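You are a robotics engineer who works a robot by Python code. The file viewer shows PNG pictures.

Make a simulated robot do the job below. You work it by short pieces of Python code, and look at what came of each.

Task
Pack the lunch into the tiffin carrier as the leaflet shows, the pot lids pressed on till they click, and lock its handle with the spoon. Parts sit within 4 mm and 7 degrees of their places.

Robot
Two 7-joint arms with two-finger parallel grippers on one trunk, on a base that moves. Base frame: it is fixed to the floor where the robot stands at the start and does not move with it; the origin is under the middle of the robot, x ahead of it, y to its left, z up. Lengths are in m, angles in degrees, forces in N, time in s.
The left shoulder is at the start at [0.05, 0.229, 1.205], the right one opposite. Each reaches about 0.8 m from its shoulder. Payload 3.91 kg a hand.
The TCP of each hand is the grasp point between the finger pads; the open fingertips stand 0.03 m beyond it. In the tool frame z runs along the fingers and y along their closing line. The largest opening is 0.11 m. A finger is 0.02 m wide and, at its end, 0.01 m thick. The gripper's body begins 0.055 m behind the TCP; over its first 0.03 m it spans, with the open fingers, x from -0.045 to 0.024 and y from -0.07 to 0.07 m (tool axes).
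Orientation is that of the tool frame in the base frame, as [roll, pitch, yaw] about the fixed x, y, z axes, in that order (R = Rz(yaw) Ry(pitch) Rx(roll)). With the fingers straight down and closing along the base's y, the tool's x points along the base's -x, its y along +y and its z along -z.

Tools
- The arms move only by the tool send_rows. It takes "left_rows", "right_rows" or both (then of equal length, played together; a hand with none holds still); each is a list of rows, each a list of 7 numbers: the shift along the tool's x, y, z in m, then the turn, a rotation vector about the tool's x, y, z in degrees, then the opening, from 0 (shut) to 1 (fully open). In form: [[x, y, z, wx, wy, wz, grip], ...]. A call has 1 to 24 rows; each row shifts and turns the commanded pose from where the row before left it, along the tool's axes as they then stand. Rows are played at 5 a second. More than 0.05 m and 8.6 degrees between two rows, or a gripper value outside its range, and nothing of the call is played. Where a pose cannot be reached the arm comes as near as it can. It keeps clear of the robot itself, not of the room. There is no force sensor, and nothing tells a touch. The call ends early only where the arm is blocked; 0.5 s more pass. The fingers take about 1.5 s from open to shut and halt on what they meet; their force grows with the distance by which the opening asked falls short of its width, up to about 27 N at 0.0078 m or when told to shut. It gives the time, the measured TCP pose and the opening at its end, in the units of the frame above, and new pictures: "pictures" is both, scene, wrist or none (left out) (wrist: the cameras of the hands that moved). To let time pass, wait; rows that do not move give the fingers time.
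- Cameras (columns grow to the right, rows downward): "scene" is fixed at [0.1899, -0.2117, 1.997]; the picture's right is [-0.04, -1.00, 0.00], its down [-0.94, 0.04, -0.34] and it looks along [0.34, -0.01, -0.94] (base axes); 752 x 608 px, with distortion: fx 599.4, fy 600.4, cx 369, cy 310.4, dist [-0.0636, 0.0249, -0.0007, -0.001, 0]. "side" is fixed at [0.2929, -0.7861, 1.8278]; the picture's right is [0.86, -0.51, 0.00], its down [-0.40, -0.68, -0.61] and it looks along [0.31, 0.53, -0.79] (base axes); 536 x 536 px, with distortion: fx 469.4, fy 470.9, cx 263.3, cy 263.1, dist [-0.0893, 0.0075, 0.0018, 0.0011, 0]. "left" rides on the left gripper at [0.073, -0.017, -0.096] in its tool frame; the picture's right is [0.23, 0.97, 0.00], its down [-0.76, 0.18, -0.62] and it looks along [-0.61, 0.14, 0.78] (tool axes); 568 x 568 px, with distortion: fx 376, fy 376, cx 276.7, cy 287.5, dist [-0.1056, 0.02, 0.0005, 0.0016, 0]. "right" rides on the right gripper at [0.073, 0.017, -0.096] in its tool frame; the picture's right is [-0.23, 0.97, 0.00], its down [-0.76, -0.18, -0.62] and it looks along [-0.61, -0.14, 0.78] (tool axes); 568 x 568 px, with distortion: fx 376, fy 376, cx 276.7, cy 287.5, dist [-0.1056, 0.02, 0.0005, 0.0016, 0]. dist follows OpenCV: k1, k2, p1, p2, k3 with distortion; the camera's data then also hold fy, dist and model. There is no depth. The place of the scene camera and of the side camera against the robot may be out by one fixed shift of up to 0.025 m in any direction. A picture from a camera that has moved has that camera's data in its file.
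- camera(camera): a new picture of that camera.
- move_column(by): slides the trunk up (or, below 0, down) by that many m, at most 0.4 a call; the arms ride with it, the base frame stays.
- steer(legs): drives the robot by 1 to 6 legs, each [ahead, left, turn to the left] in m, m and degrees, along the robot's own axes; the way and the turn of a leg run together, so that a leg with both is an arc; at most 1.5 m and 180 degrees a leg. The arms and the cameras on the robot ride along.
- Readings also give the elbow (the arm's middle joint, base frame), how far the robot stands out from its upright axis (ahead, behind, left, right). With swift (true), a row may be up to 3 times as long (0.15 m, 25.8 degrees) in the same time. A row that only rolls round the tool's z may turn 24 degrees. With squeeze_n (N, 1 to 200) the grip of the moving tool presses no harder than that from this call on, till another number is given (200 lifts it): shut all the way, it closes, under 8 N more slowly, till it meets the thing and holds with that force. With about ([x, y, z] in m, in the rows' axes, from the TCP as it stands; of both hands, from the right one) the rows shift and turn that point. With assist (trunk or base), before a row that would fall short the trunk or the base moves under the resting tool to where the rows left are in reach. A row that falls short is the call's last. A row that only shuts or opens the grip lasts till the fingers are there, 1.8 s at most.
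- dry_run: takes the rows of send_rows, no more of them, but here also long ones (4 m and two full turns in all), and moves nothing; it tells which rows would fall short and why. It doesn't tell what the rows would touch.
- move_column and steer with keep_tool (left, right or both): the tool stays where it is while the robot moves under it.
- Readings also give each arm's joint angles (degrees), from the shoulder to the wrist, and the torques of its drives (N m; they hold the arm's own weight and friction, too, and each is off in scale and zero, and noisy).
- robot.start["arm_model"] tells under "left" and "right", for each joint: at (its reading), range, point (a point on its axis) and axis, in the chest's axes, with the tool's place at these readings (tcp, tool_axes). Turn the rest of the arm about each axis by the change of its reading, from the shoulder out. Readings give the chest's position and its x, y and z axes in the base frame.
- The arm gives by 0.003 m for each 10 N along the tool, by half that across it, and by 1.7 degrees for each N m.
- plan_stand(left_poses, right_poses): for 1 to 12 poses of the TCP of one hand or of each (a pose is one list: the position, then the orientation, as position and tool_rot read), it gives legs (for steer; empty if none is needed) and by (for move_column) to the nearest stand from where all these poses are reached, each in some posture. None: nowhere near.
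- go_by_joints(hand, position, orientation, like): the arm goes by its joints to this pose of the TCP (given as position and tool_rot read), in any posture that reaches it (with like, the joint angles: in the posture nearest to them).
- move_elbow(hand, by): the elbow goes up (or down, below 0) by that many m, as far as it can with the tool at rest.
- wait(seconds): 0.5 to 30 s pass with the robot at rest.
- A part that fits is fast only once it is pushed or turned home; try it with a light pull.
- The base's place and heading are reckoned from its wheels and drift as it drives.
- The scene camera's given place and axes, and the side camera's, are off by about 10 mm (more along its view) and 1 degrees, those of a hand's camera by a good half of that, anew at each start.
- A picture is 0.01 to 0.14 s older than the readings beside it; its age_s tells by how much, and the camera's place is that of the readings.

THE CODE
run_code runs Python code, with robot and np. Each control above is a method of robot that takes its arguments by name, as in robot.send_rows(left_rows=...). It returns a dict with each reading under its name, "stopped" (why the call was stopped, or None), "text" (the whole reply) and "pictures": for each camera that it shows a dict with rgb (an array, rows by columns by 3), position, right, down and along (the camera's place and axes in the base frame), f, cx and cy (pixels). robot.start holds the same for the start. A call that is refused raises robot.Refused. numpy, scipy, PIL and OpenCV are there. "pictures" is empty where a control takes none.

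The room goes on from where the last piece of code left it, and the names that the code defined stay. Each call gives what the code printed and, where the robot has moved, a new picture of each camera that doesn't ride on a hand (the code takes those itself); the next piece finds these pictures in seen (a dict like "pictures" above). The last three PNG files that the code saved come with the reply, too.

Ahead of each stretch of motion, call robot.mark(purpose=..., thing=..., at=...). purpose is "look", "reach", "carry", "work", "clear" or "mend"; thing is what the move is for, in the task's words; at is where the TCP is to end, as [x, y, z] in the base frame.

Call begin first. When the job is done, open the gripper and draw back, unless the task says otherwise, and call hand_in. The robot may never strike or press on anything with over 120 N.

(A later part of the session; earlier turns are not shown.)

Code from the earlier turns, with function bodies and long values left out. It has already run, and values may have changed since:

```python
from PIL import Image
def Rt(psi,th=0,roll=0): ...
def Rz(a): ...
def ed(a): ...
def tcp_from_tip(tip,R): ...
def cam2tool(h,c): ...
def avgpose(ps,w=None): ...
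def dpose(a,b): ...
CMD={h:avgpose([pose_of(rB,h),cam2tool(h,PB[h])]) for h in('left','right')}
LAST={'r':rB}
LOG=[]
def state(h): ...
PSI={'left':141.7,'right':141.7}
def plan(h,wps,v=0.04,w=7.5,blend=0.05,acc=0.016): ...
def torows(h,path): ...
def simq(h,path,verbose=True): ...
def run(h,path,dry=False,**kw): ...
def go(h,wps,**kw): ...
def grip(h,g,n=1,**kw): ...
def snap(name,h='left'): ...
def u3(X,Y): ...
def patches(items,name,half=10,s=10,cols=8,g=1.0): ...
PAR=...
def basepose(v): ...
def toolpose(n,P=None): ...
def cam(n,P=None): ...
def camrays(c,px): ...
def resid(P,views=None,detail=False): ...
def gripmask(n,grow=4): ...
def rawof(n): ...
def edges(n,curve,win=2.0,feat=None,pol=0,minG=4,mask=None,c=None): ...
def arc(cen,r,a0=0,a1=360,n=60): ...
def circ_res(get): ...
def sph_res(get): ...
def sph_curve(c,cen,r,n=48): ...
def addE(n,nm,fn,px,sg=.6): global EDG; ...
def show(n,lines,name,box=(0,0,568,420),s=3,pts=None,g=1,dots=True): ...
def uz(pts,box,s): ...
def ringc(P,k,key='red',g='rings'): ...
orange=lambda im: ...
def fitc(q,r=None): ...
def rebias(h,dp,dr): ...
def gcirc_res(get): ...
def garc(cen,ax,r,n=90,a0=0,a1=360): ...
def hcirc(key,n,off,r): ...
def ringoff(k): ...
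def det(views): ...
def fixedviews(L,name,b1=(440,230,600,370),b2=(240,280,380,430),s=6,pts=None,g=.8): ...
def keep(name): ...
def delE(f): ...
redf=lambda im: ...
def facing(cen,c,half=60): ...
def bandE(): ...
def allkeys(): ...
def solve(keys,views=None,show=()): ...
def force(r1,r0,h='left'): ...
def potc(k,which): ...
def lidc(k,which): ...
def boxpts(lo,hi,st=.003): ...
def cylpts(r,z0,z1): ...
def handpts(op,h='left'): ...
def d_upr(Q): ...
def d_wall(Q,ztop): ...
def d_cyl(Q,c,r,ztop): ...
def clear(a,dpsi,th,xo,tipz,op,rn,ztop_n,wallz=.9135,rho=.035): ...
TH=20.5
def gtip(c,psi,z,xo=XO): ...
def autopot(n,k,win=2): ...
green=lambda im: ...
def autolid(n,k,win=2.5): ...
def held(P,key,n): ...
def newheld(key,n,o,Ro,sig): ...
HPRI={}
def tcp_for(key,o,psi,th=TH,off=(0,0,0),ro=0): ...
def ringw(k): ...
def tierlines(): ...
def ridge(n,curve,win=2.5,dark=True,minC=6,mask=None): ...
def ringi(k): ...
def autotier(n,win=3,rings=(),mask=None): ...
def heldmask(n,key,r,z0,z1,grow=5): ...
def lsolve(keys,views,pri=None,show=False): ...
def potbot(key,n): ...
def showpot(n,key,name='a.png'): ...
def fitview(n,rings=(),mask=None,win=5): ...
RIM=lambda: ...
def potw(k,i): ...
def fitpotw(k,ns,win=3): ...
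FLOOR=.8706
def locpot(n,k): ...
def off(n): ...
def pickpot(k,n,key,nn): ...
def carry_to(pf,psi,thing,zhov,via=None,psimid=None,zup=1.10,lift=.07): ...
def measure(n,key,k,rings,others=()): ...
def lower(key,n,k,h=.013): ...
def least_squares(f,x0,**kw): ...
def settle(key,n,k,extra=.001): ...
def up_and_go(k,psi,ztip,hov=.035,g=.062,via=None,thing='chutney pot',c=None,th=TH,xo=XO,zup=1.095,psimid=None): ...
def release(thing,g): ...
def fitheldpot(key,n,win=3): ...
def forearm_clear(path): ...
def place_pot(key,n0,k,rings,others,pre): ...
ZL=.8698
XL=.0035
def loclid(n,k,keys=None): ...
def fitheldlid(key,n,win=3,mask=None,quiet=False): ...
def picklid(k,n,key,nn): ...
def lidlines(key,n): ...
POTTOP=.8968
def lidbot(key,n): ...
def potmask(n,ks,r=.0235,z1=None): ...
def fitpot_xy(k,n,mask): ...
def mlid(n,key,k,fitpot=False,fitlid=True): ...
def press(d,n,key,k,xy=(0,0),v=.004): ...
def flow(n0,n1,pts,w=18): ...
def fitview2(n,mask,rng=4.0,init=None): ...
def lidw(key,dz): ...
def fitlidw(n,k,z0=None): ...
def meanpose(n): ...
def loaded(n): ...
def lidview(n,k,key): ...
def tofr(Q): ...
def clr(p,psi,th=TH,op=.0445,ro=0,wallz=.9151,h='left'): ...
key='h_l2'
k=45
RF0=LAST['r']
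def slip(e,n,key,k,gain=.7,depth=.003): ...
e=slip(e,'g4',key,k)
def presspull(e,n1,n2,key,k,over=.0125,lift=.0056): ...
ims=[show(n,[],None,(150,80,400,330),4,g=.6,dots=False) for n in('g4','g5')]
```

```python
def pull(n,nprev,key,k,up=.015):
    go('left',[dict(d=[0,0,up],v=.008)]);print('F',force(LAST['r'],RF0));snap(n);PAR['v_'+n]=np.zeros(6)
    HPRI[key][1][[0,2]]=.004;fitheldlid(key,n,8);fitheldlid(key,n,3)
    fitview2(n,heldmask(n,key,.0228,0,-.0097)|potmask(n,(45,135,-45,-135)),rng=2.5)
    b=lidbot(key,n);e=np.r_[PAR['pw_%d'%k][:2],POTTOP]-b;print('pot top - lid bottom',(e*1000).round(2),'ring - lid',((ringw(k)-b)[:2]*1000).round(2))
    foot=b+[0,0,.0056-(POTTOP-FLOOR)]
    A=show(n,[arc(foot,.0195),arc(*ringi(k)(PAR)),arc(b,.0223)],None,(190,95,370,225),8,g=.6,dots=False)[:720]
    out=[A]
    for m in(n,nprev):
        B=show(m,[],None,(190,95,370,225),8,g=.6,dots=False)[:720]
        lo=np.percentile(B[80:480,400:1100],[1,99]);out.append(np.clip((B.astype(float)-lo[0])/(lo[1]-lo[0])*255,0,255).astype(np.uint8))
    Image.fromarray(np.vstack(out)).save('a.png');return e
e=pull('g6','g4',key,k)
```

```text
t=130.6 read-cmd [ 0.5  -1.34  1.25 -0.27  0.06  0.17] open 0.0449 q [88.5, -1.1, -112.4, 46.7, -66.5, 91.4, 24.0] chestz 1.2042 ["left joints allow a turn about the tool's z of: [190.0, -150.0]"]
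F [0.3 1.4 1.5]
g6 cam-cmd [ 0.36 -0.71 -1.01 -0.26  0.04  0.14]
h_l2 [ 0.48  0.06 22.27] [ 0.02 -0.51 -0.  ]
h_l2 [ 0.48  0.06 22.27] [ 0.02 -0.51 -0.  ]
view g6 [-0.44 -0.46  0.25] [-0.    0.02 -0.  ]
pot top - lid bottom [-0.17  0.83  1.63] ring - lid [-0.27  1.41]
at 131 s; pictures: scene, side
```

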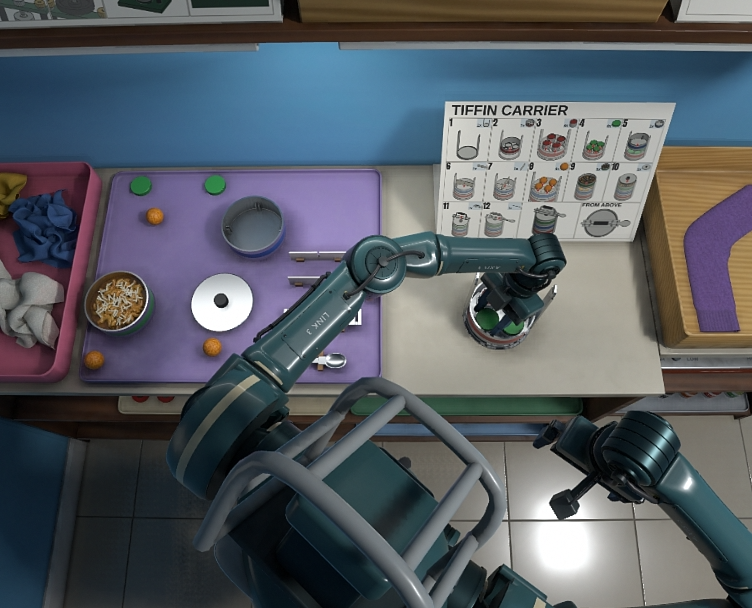

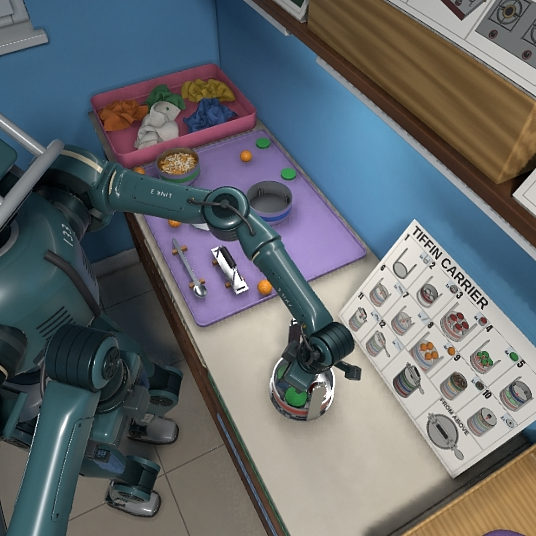

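View /workdir/runs/start0/a.png

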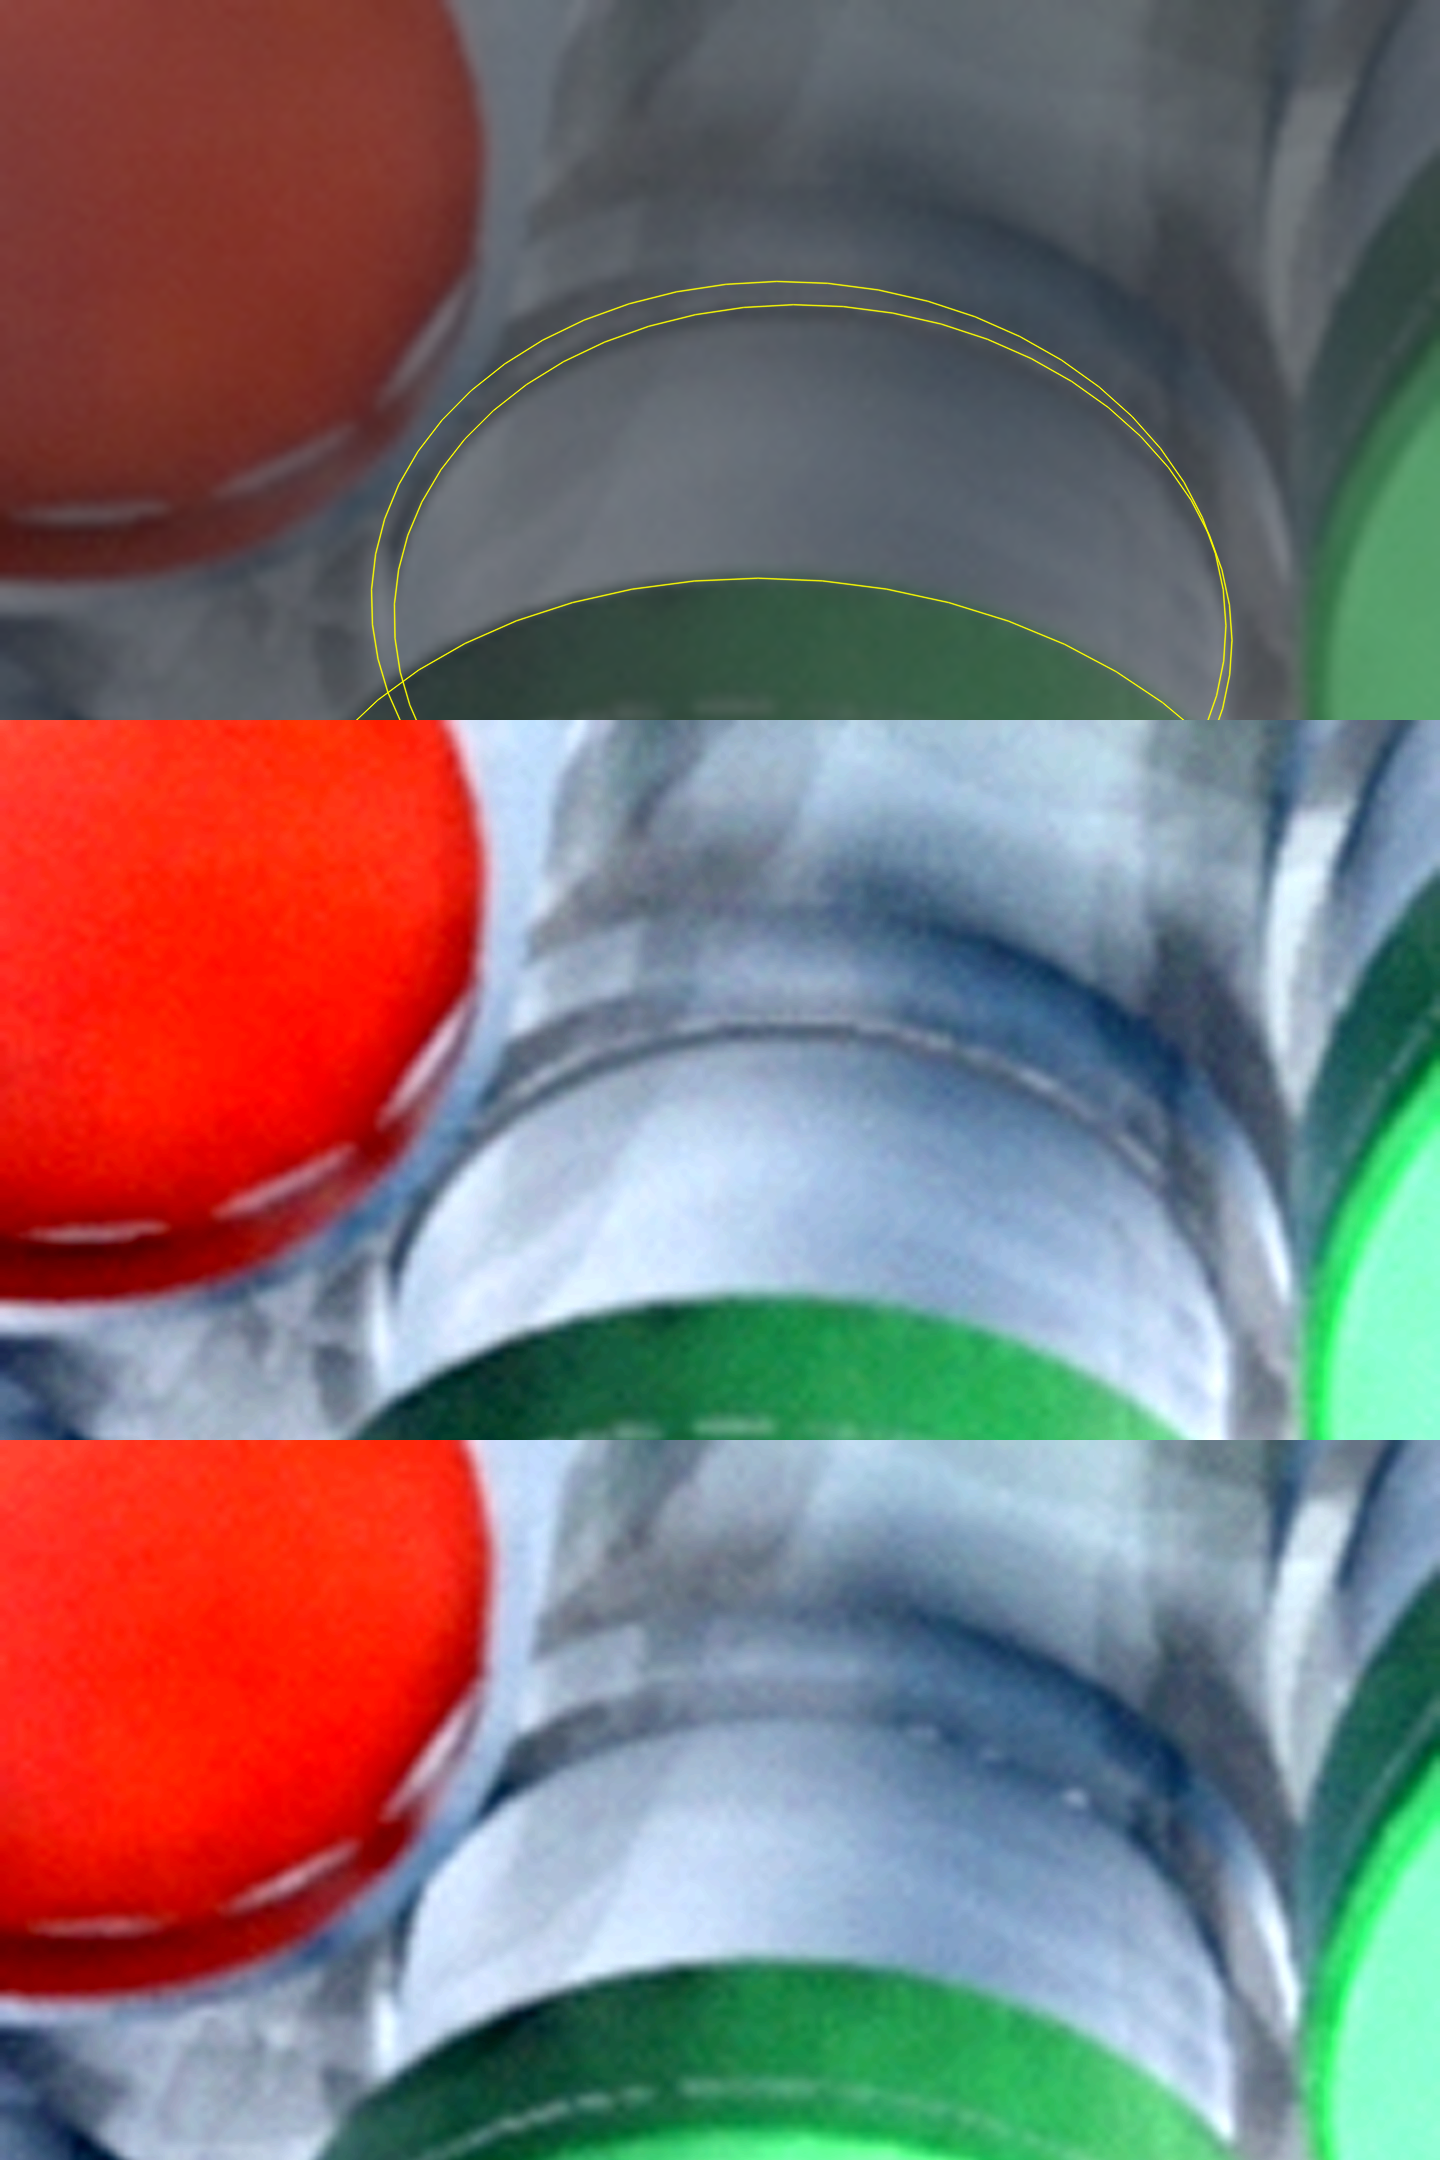

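```python
def setback(e,n,key,k,extra=.0012):
    d=np.r_[e[:2]*.4,-(.0056-e[2])-extra]
    robot.mark(purpose='carry',thing='chutney pot with its lid',at=list(map(float,CMD['left'][0]+d)))
    go('left',[dict(d=d,v=.004)]);print('F',force(LAST['r'],RF0));snap(n);lidview(n,k,key)
    return np.r_[PAR['pw_%d'%k][:2],POTTOP]-PAR['lw_'+n]
e=setback(e,'g7',key,k)
assert abs(e[2]-.0056)<.001
release('pot lid',.049)
up_and_go('G1',215,ZL,hov=.03,g=.064,thing='pot lid',xo=XL,zup=1.095,via=np.array([.68,-.2]))
snap('h0');loclid('h0','G1');lsolve(['q_G1','v_h0'],['h0'],show=True);det(['h0'])
show('h0',[arc(*lidc('G1','t')(PAR)),arc(*lidc('G1','b')(PAR))],'a.png',(0,0,568,568),2);
```

```text
t=131.4 read-cmd [ 1.17 -0.87  1.42 -0.32  0.14  0.2 ] open 0.0449 q [88.2, -0.8, -112.6, 47.1, -66.7, 90.9, 24.1] chestz 1.2044 ["left joints allow a turn about the tool's z of: [190.0, -150.0]"]
F [ 0.6 -1.7  1.2]
g7 cam-cmd [ 0.31 -0.23  1.47 -0.42  0.16  0.06]
view g7 [-0.66 -0.51  0.41] [ 0.01  0.02 -0.  ]
g7 pot top - lid bottom [-0.14 -0.69  5.78]
g7 red_o 50 mean -0.09 rms 0.24
g7 red_i 49 mean 0.07 rms 0.19
g7 lwt 23 mean 0.02 rms 0.27
g7 lwb 14 mean -0.02 rms 0.35
t=132.3 read-cmd [ 1.37 -0.47  1.32 -0.32  0.14  0.2 ] open 0.0487 q [88.2, -0.7, -112.6, 47.2, -66.7, 90.9, 24.1] chestz 1.2044 ["left joints allow a turn about the tool's z of: [190.0, -150.0]"]
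t=133.9 read-cmd [-1.13 -1.47  0.2  -0.32  0.14  0.2 ] open 0.0487 q [104.2, 1.0, -104.9, 49.5, -60.4, 106.7, 26.9] chestz 1.2044 ["left joints allow a turn about the tool's z of: [200.0, -160.0]"]
rows 20 err 0.0 minmargin [43. 28. 18. 35. 54. 10. 23.] end [  92.   79. -127.   37.  -72.   53. -149.]
t=138.2 read-cmd [-3.03 -1.65  4.7   0.34 -0.    0.51] open 0.0638 q [94.2, 80.2, -125.9, 39.1, -76.0, 53.5, -146.3] chestz 1.2042 ["left joints allow a turn about the tool's z of: [20.0, -320.0]"]
h0 cam-cmd [-2.6  -2.04  3.64  0.07  0.16  0.31]
G1 [0.899  0.2744] moved [-0.3  0.9]
h0 G1t 24 mean -0.65 rms 0.67
h0 G1b 18 mean -0.38 rms 0.39
q_G1 [899.61 274.99] +- [0.82 0.82]
v_h0 [-0.   -0.    1.14  0.02  0.01 -0.  ] +- [0.8  0.8  0.29 1.19 1.19 1.2 ]
h0 G1t 24 mean -0.07 rms 0.17
h0 G1b 18 mean -0.01 rms 0.07
at 138 s; pictures: scene, side, a.png
```

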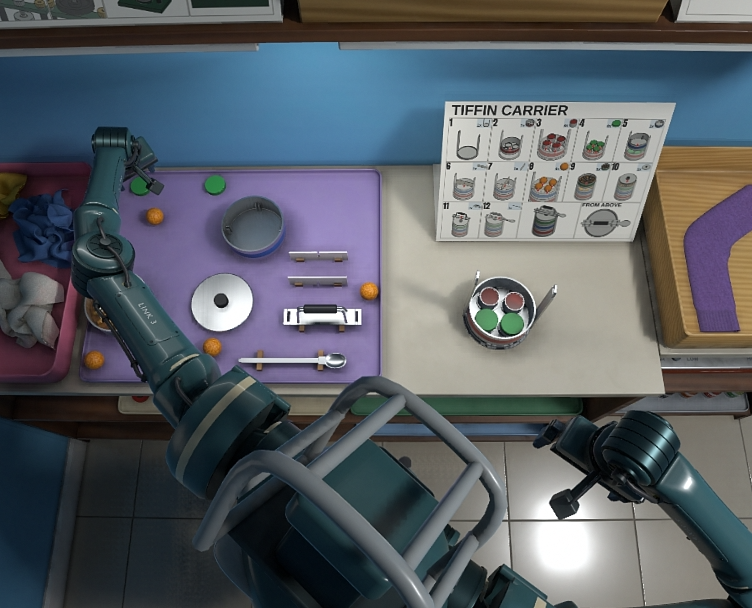

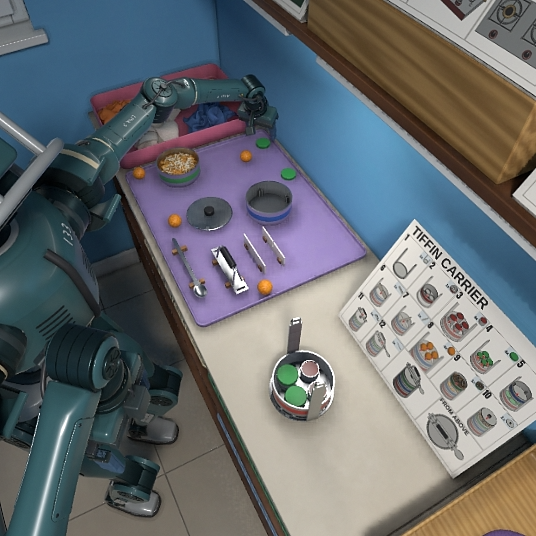

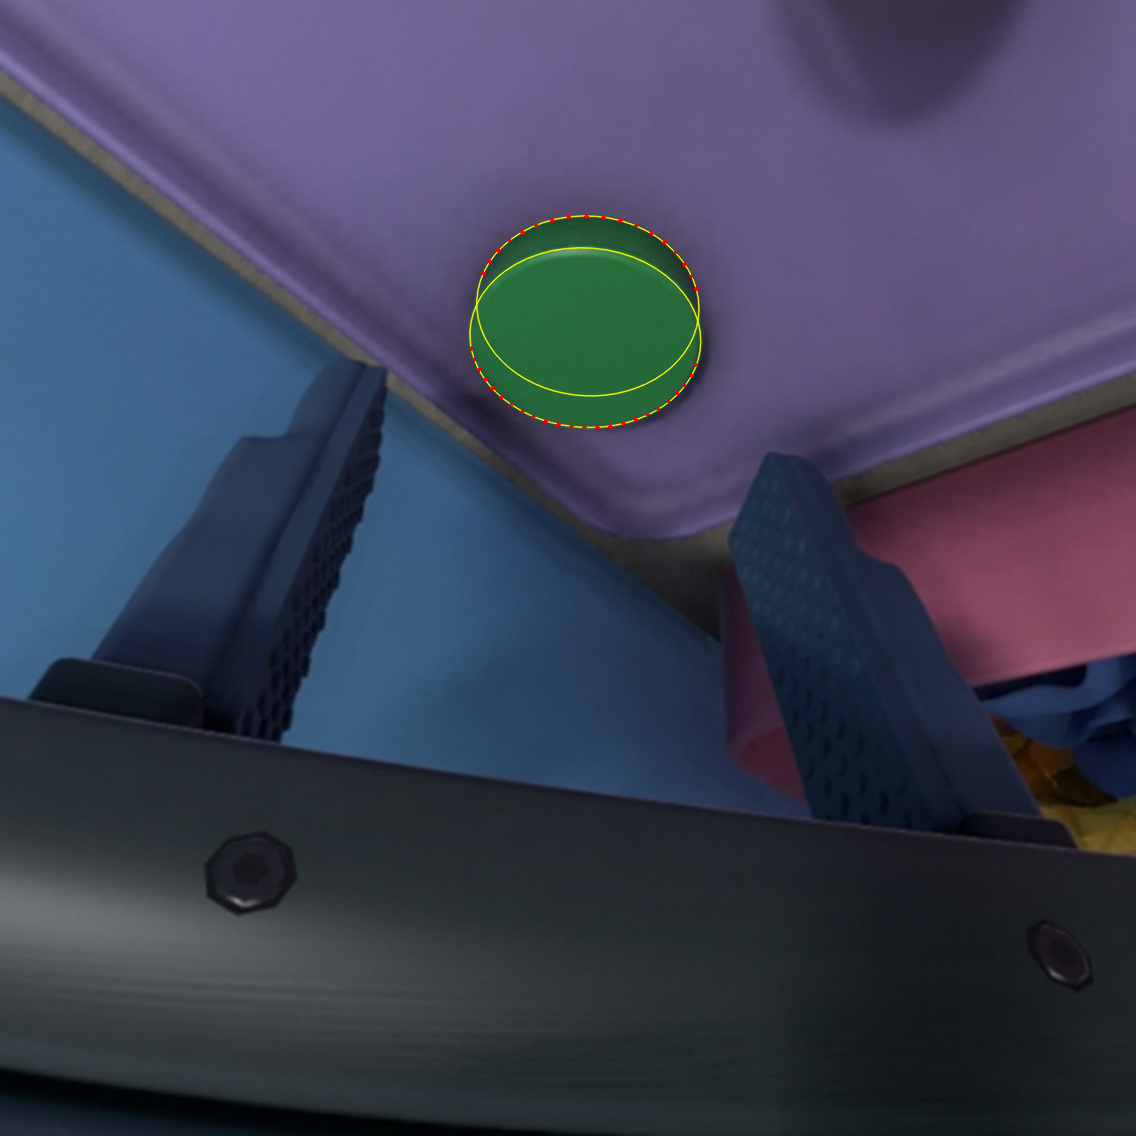

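```python
keep('h0')
def footprint(tip,psi,th,op,ro=0):
    R=Rt(psi,th,ro);p=tcp_from_tip(tip,R);L=[]
    for s in(1,-1): L.append(np.array([[-.01,s*op/2,.03],[.01,s*op/2,.03],[.01,s*(op/2+.01),.03],[-.01,s*(op/2+.01),.03],[-.01,s*op/2,.03]])@R.T+p)
    return L
show('h0',footprint(gtip(PAR['q_G1'],215,ZL,XL),215,TH,.057),'a.png',(130,60,430,300),5,dots=False,g=.8);
```

```text
at 138 s; pictures: a.png
```

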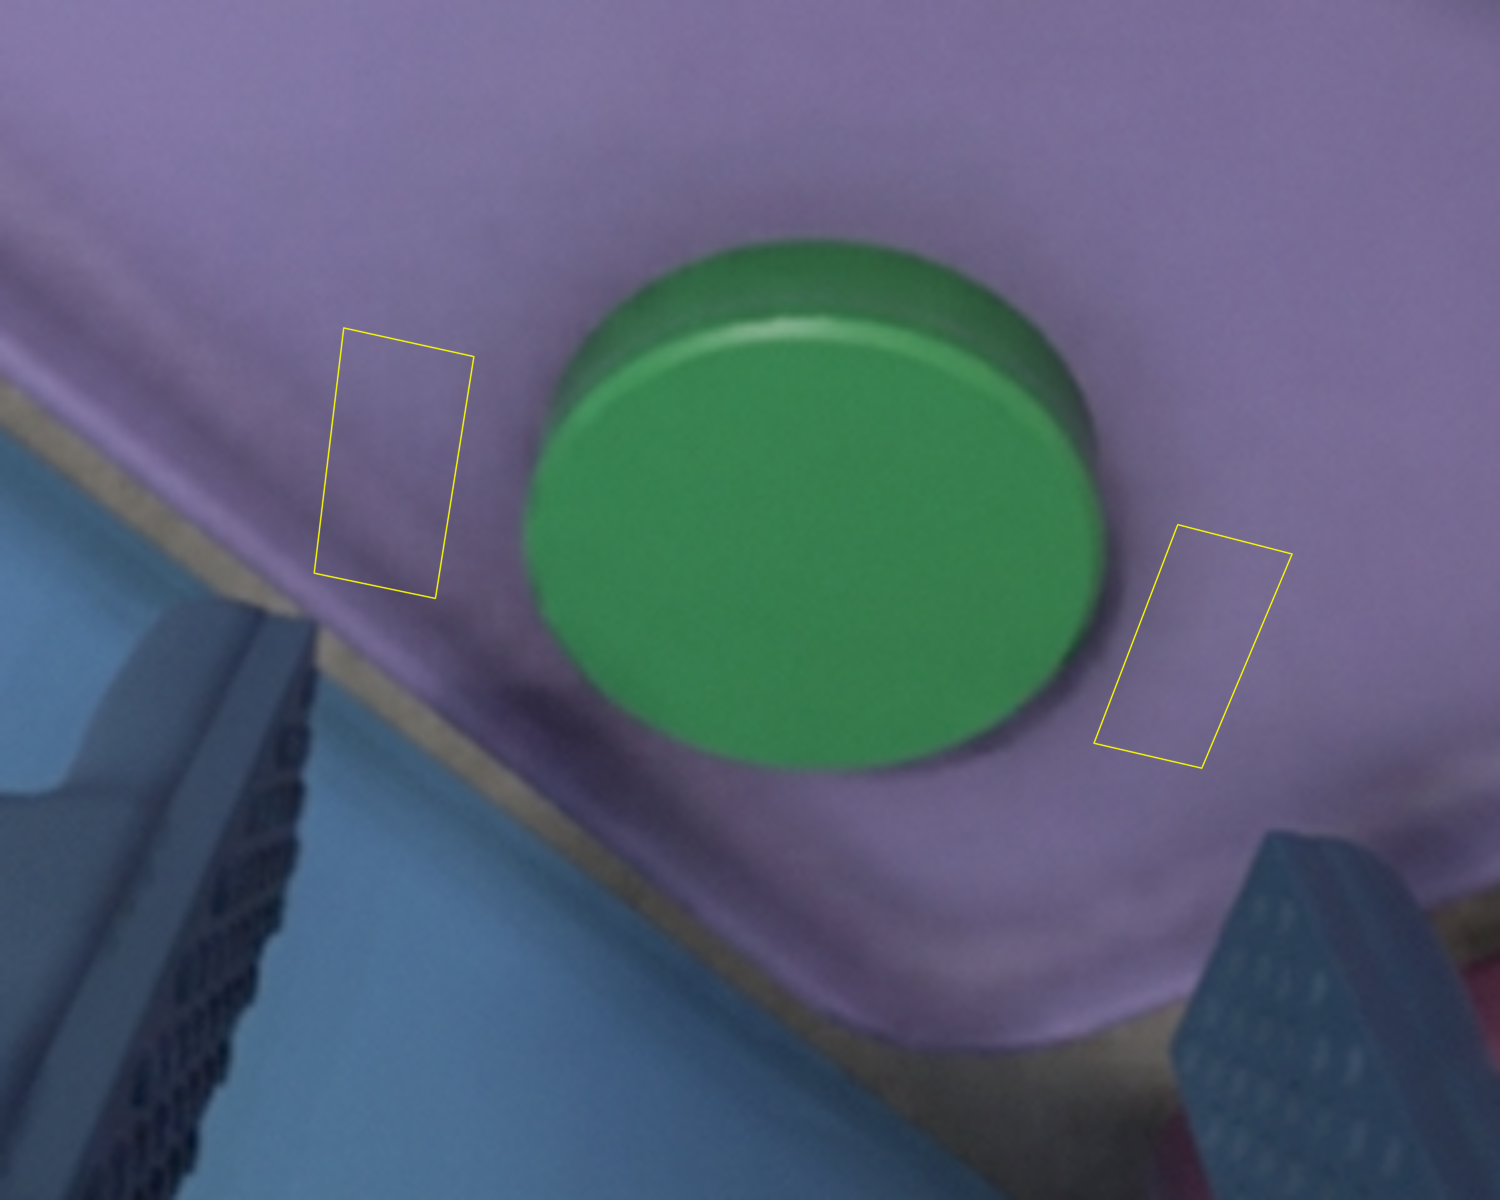

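```python
def picklid2(k,n,key,nn,psi,g):
    tip=gtip(PAR['q_'+k],psi,ZL,XL)+off(n)
    go('left',[dict(tip=tip+[0,0,.014],psi=psi,g=g,v=.011,b=.004),dict(tip=tip,v=.008)]);print('F',force(LOG[-1][2],LOG[-2][2]));grip('left',0)
    snap(nn);PAR['v_'+nn]=np.zeros(6)
    newheld(key,nn,lidc(k,'t')(PAR)[0],Rz(psi),[.002,.0003,.001,.004,.02,.001]);HPRI[key][0][1]=.0002;print(PAR[key][:3]*1000)
    fitheldlid(key,nn);det([nn])
picklid2('G1','h0','h_l3','h1',208,.054)
show('h1',lidlines('h_l3','h1'),'a.png',(150,100,420,340),4,g=.7);
```

```text
t=139.5 read-cmd [-3.    0.18  2.82  0.21 -0.    0.27] open 0.0549 q [80.1, 76.2, -123.0, 31.3, -60.1, 47.6, -161.4] chestz 1.2042 ["left joints allow a turn about the tool's z of: [10.0, -340.0]"]
F [ 7.8 -2.6 -7.8]
t=140.6 read-cmd [-2.8  -0.12  1.62  0.05 -0.09  0.2 ] open 0.0443 q [79.8, 76.2, -122.7, 31.0, -59.6, 47.6, -161.9] chestz 1.2042 ["left joints allow a turn about the tool's z of: [10.0, -340.0]"]
h1 cam-cmd [-0.58  0.04  2.2   0.12 -0.    0.24]
[ 1.69758424 -0.73520786 20.98998259]
h_l3 [ 2.17 -0.1  22.32] [-0.09 -0.43  0.  ]
h1 ht 22 mean -0.04 rms 0.26
h1 hb 21 mean 0.01 rms 0.2
at 141 s; pictures: scene, side, a.png
```

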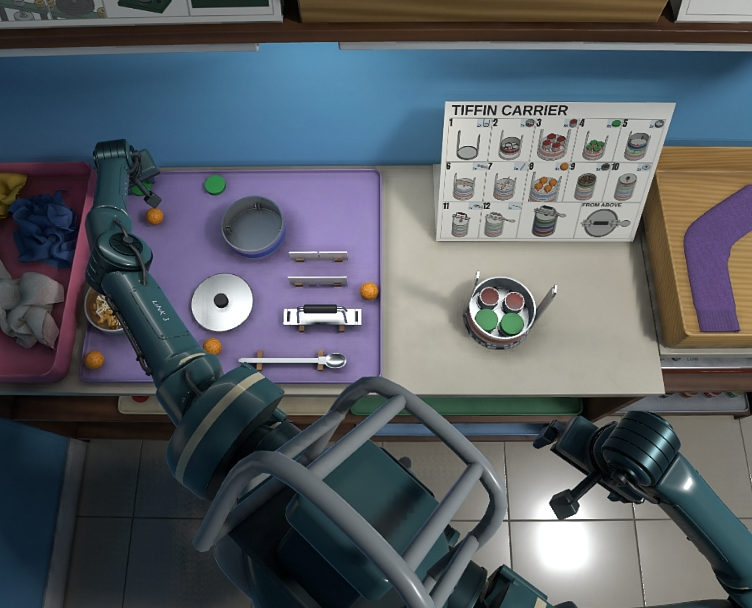

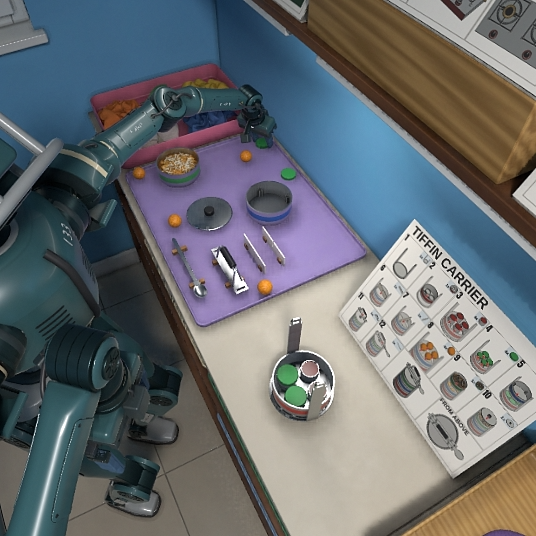

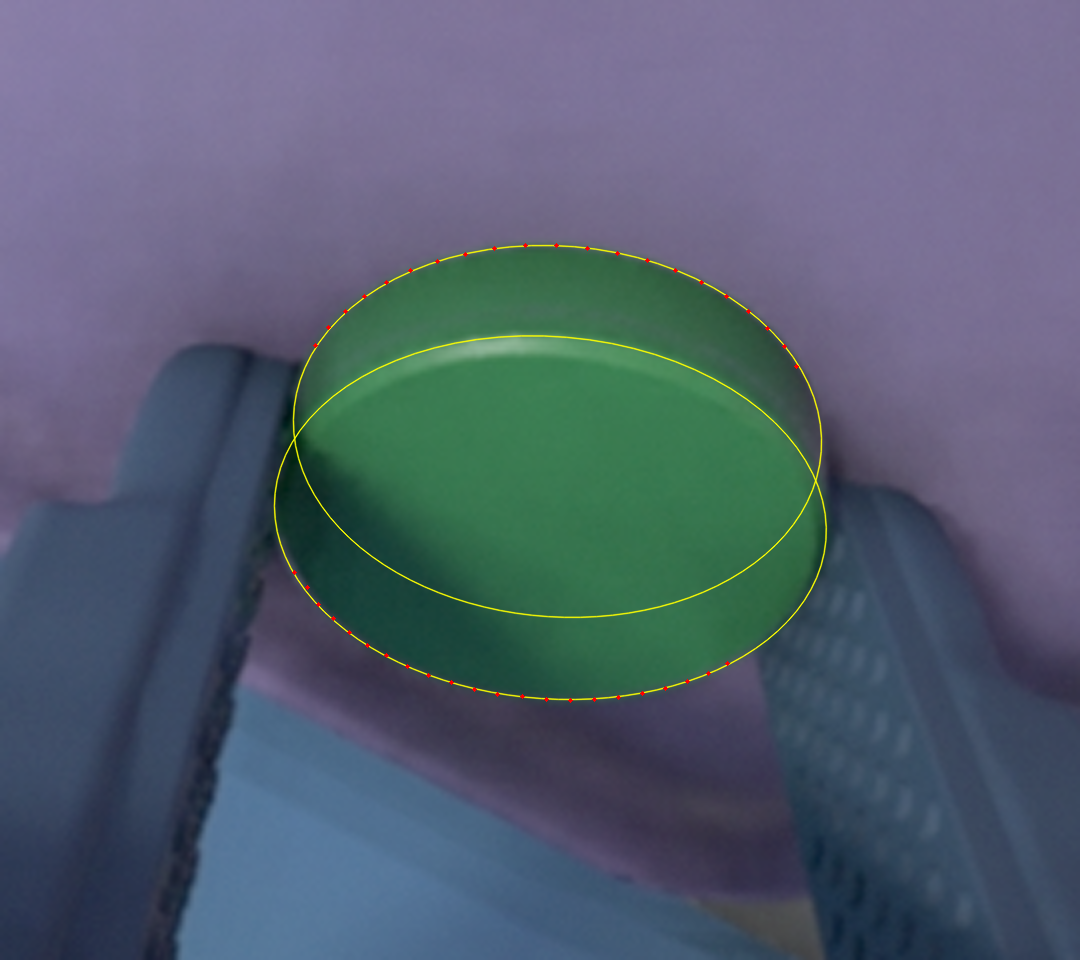

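```python
key='h_l3';k=-45;psi=213
pf=tcp_for(key,np.r_[PAR['pw_%d'%k][:2],POTTOP],psi,off=(0,0,-PAR['lid'][1]));print(pf,clr(pf,psi))
forearm_clear(plan('left',[dict(d=[0,0,.07]),dict(p=np.r_[pf[:2],1.095],psi=psi),dict(p=pf-[0,0,.01])],v=.047))
carry_to(pf,psi,'pot lid',pf[2]+.04,zup=1.09)
snap('h2');e=mlid('h2',key,k,True)
```

```text
[ 0.59266605 -0.46552759  0.92813597] [8.9 6.8 9.8 1.9]
elbow [ 0.548 -0.222  1.204] wrist [ 0.537 -0.502  1.096] axis-to-tips [0.09 0.07]
rows 24 err 0.0 minmargin [52. 25. 23. 31. 54. 19. 12.] end [  98.    2. -116.   65.  -87.   84.  -47.]
t=145.8 read-cmd [-0.27  1.93  3.16 -0.08 -0.05  0.06] open 0.0443 q [92.4, 4.5, -105.9, 65.9, -96.5, 90.5, -46.8] chestz 1.2069 ["left joints allow a turn about the tool's z of: [120.0, -220.0]"]
h2 cam-cmd [-0.44 -0.97  0.82 -0.03  0.04  0.09]
h_l3 [ 2.39 -0.03 22.56] [-0.02 -0.42  0.  ]
view h2 [-1.62 -0.09  0.45] [-0.01  0.01 -0.  ]
pot -45 [ 0.5979 -0.4625  0.8968] off ring [0.86 0.15]
pot top - lid bottom [  2.25  -0.24 -41.47] tilt [-0.31 -0.15]
h2 ht 21 mean -0.03 rms 0.18
h2 hb 24 mean -0.0 rms 0.18
h2 red_o 49 mean -0.06 rms 0.14
h2 red_i 48 mean 0.04 rms 0.13
h2 pw-45i 27 mean -0.19 rms 0.39
at 146 s; pictures: scene, side, a.png
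```

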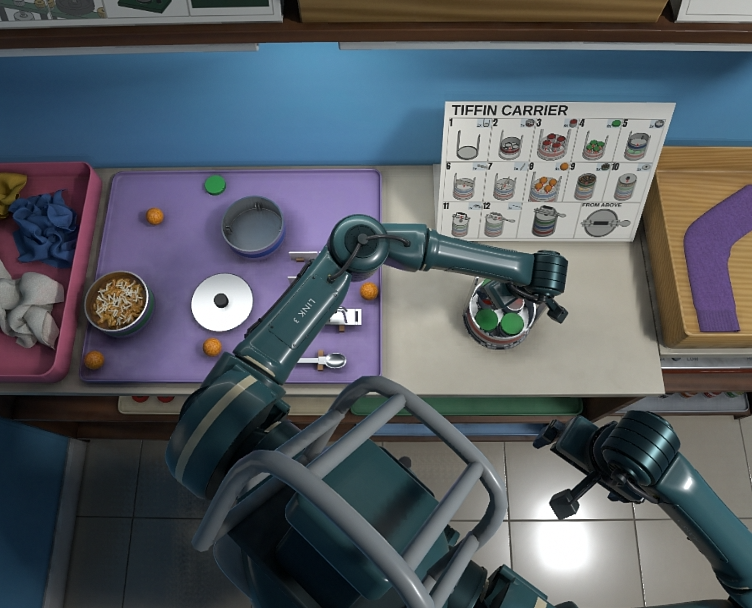

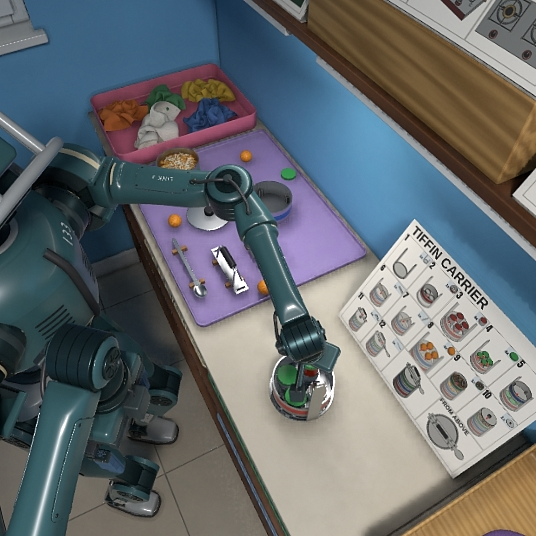

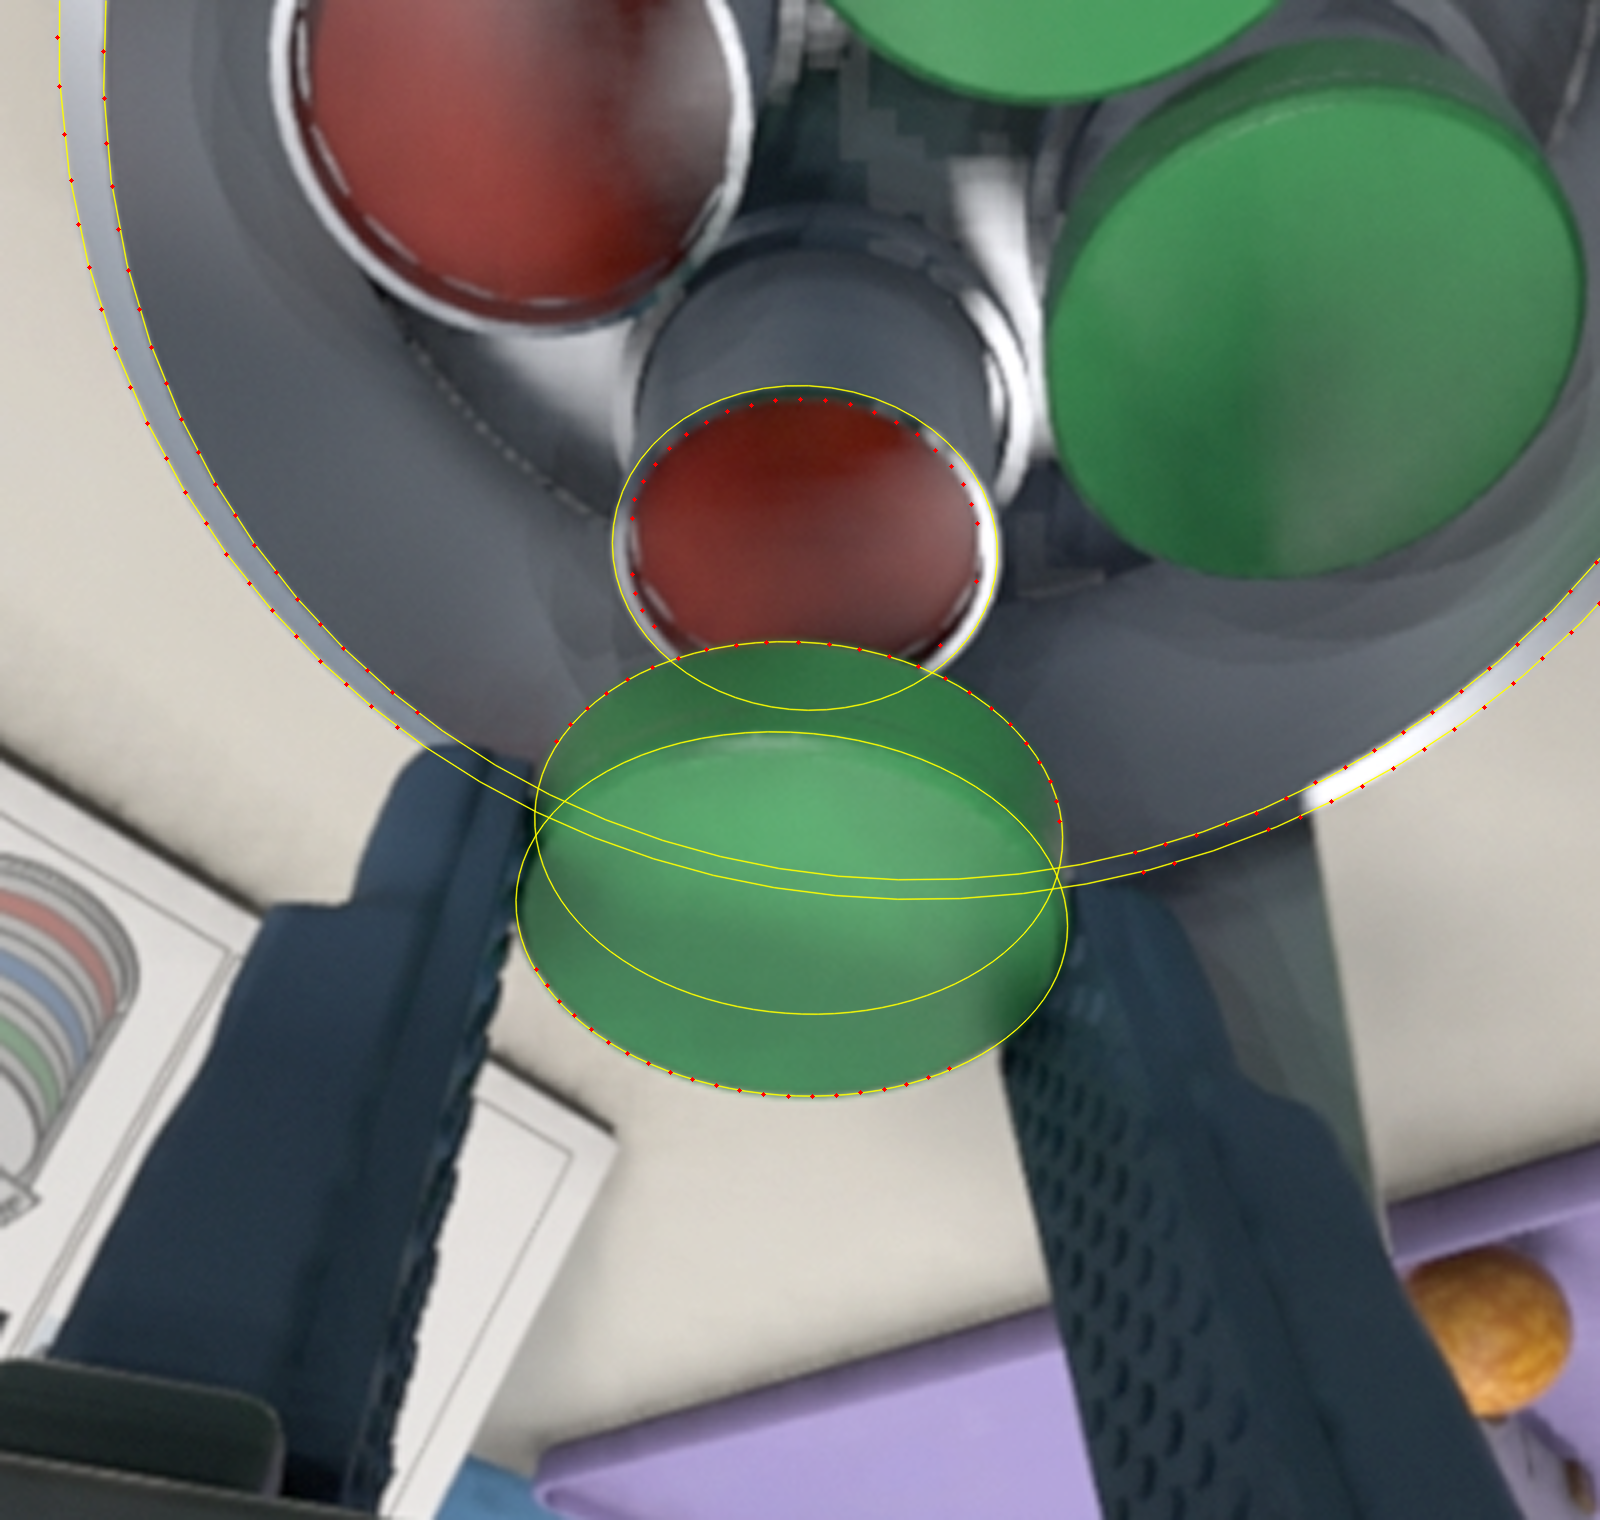

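```python
go('left',[dict(d=[e[0]*.7,e[1]*.7,e[2]+.004],v=.012)]);RF0=LAST['r']
snap('h3');e=mlid('h3',key,k,False,False)
```

```text
t=147.0 read-cmd [-1.24 -2.01 -0.46  0.    0.    0.1 ] open 0.0443 q [88.4, 2.9, -107.7, 62.5, -98.6, 87.1, -47.2] chestz 1.2069 ["left joints allow a turn about the tool's z of: [120.0, -220.0]"]
h3 cam-cmd [-1.06 -1.11 -0.38 -0.02  0.18  0.09]
view h3 [-0.82 -1.    0.4 ] [-0.    0.01  0.  ]
pot top - lid bottom [ 0.44  2.17 -2.34] tilt [-0.25 -0.18]
h3 red_o 51 mean -0.05 rms 0.14
h3 red_i 51 mean 0.03 rms 0.13
at 147 s; pictures: scene, side, a.png
```

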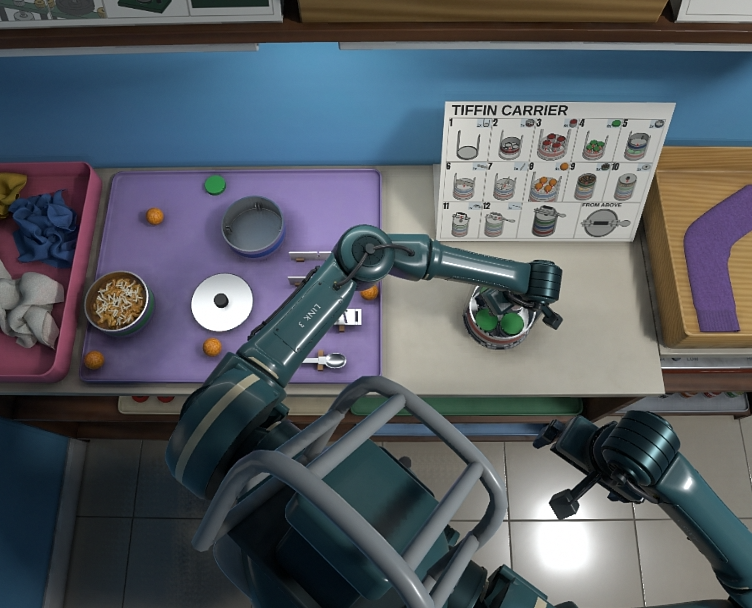

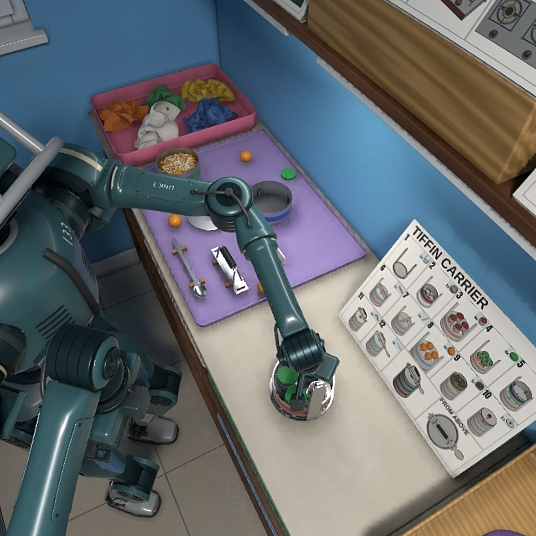

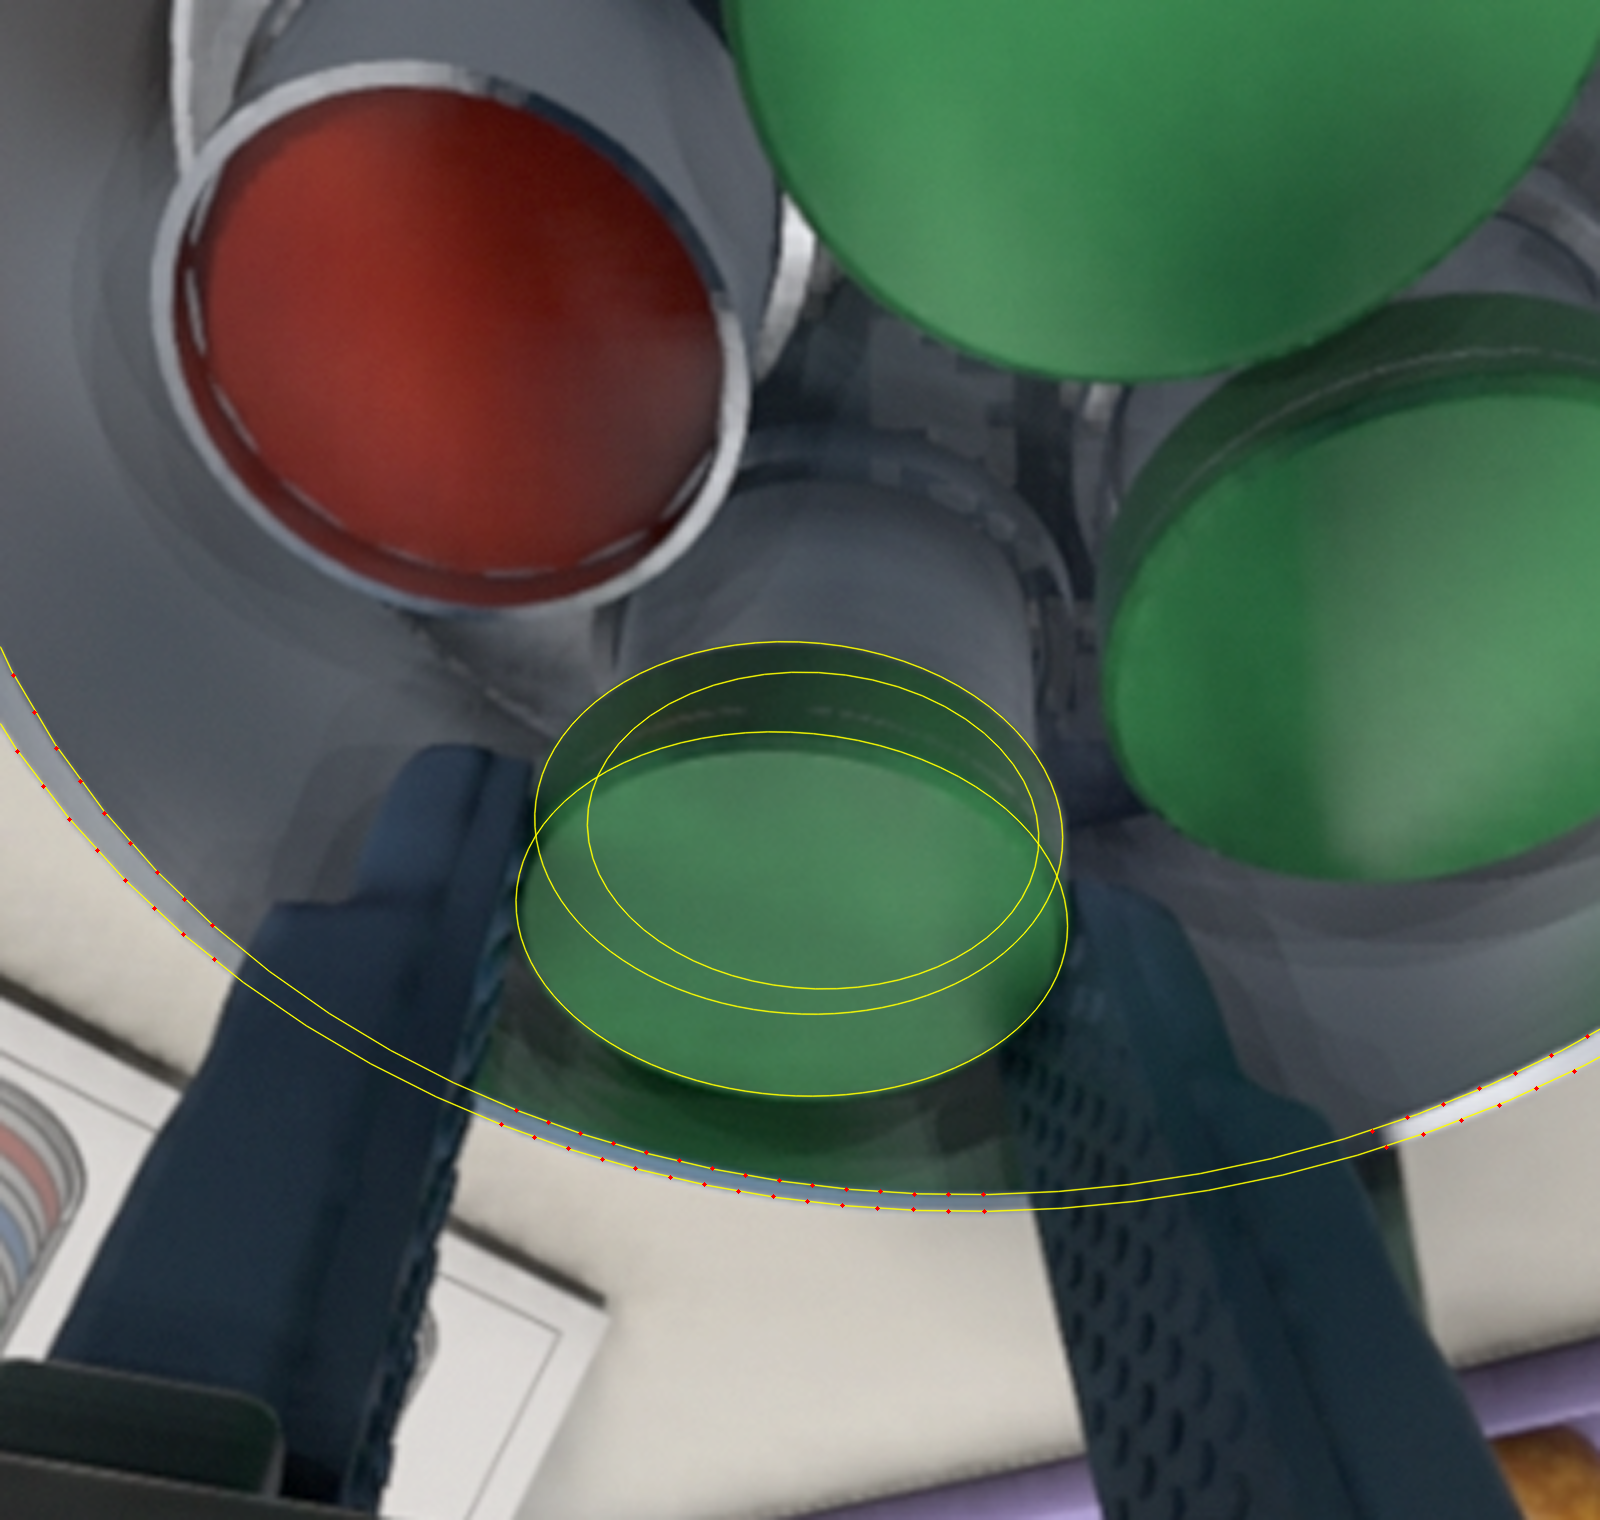

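```python
e=slip(e,'h4',key,k,gain=.72)
```

```text
t=148.1 read-cmd [-1.25 -0.67  4.08 -0.34  0.01  0.1 ] open 0.0443 q [88.2, 3.5, -107.9, 63.4, -98.9, 86.6, -46.7] chestz 1.207 ["left joints allow a turn about the tool's z of: [120.0, -220.0]"]
F [ 0.5 -2.1  2. ]
h4 cam-cmd [-1.11 -0.04  2.65 -0.45  0.02  0.09]
view h4 [-1.22 -1.08  0.4 ] [-0.    0.01  0.  ]
pot top - lid bottom [0.53 0.04 0.49] tilt [-0.3   0.08]
h4 red_o 51 mean -0.05 rms 0.14
h4 red_i 51 mean 0.04 rms 0.13
at 148 s; pictures: scene, side, a.png
```

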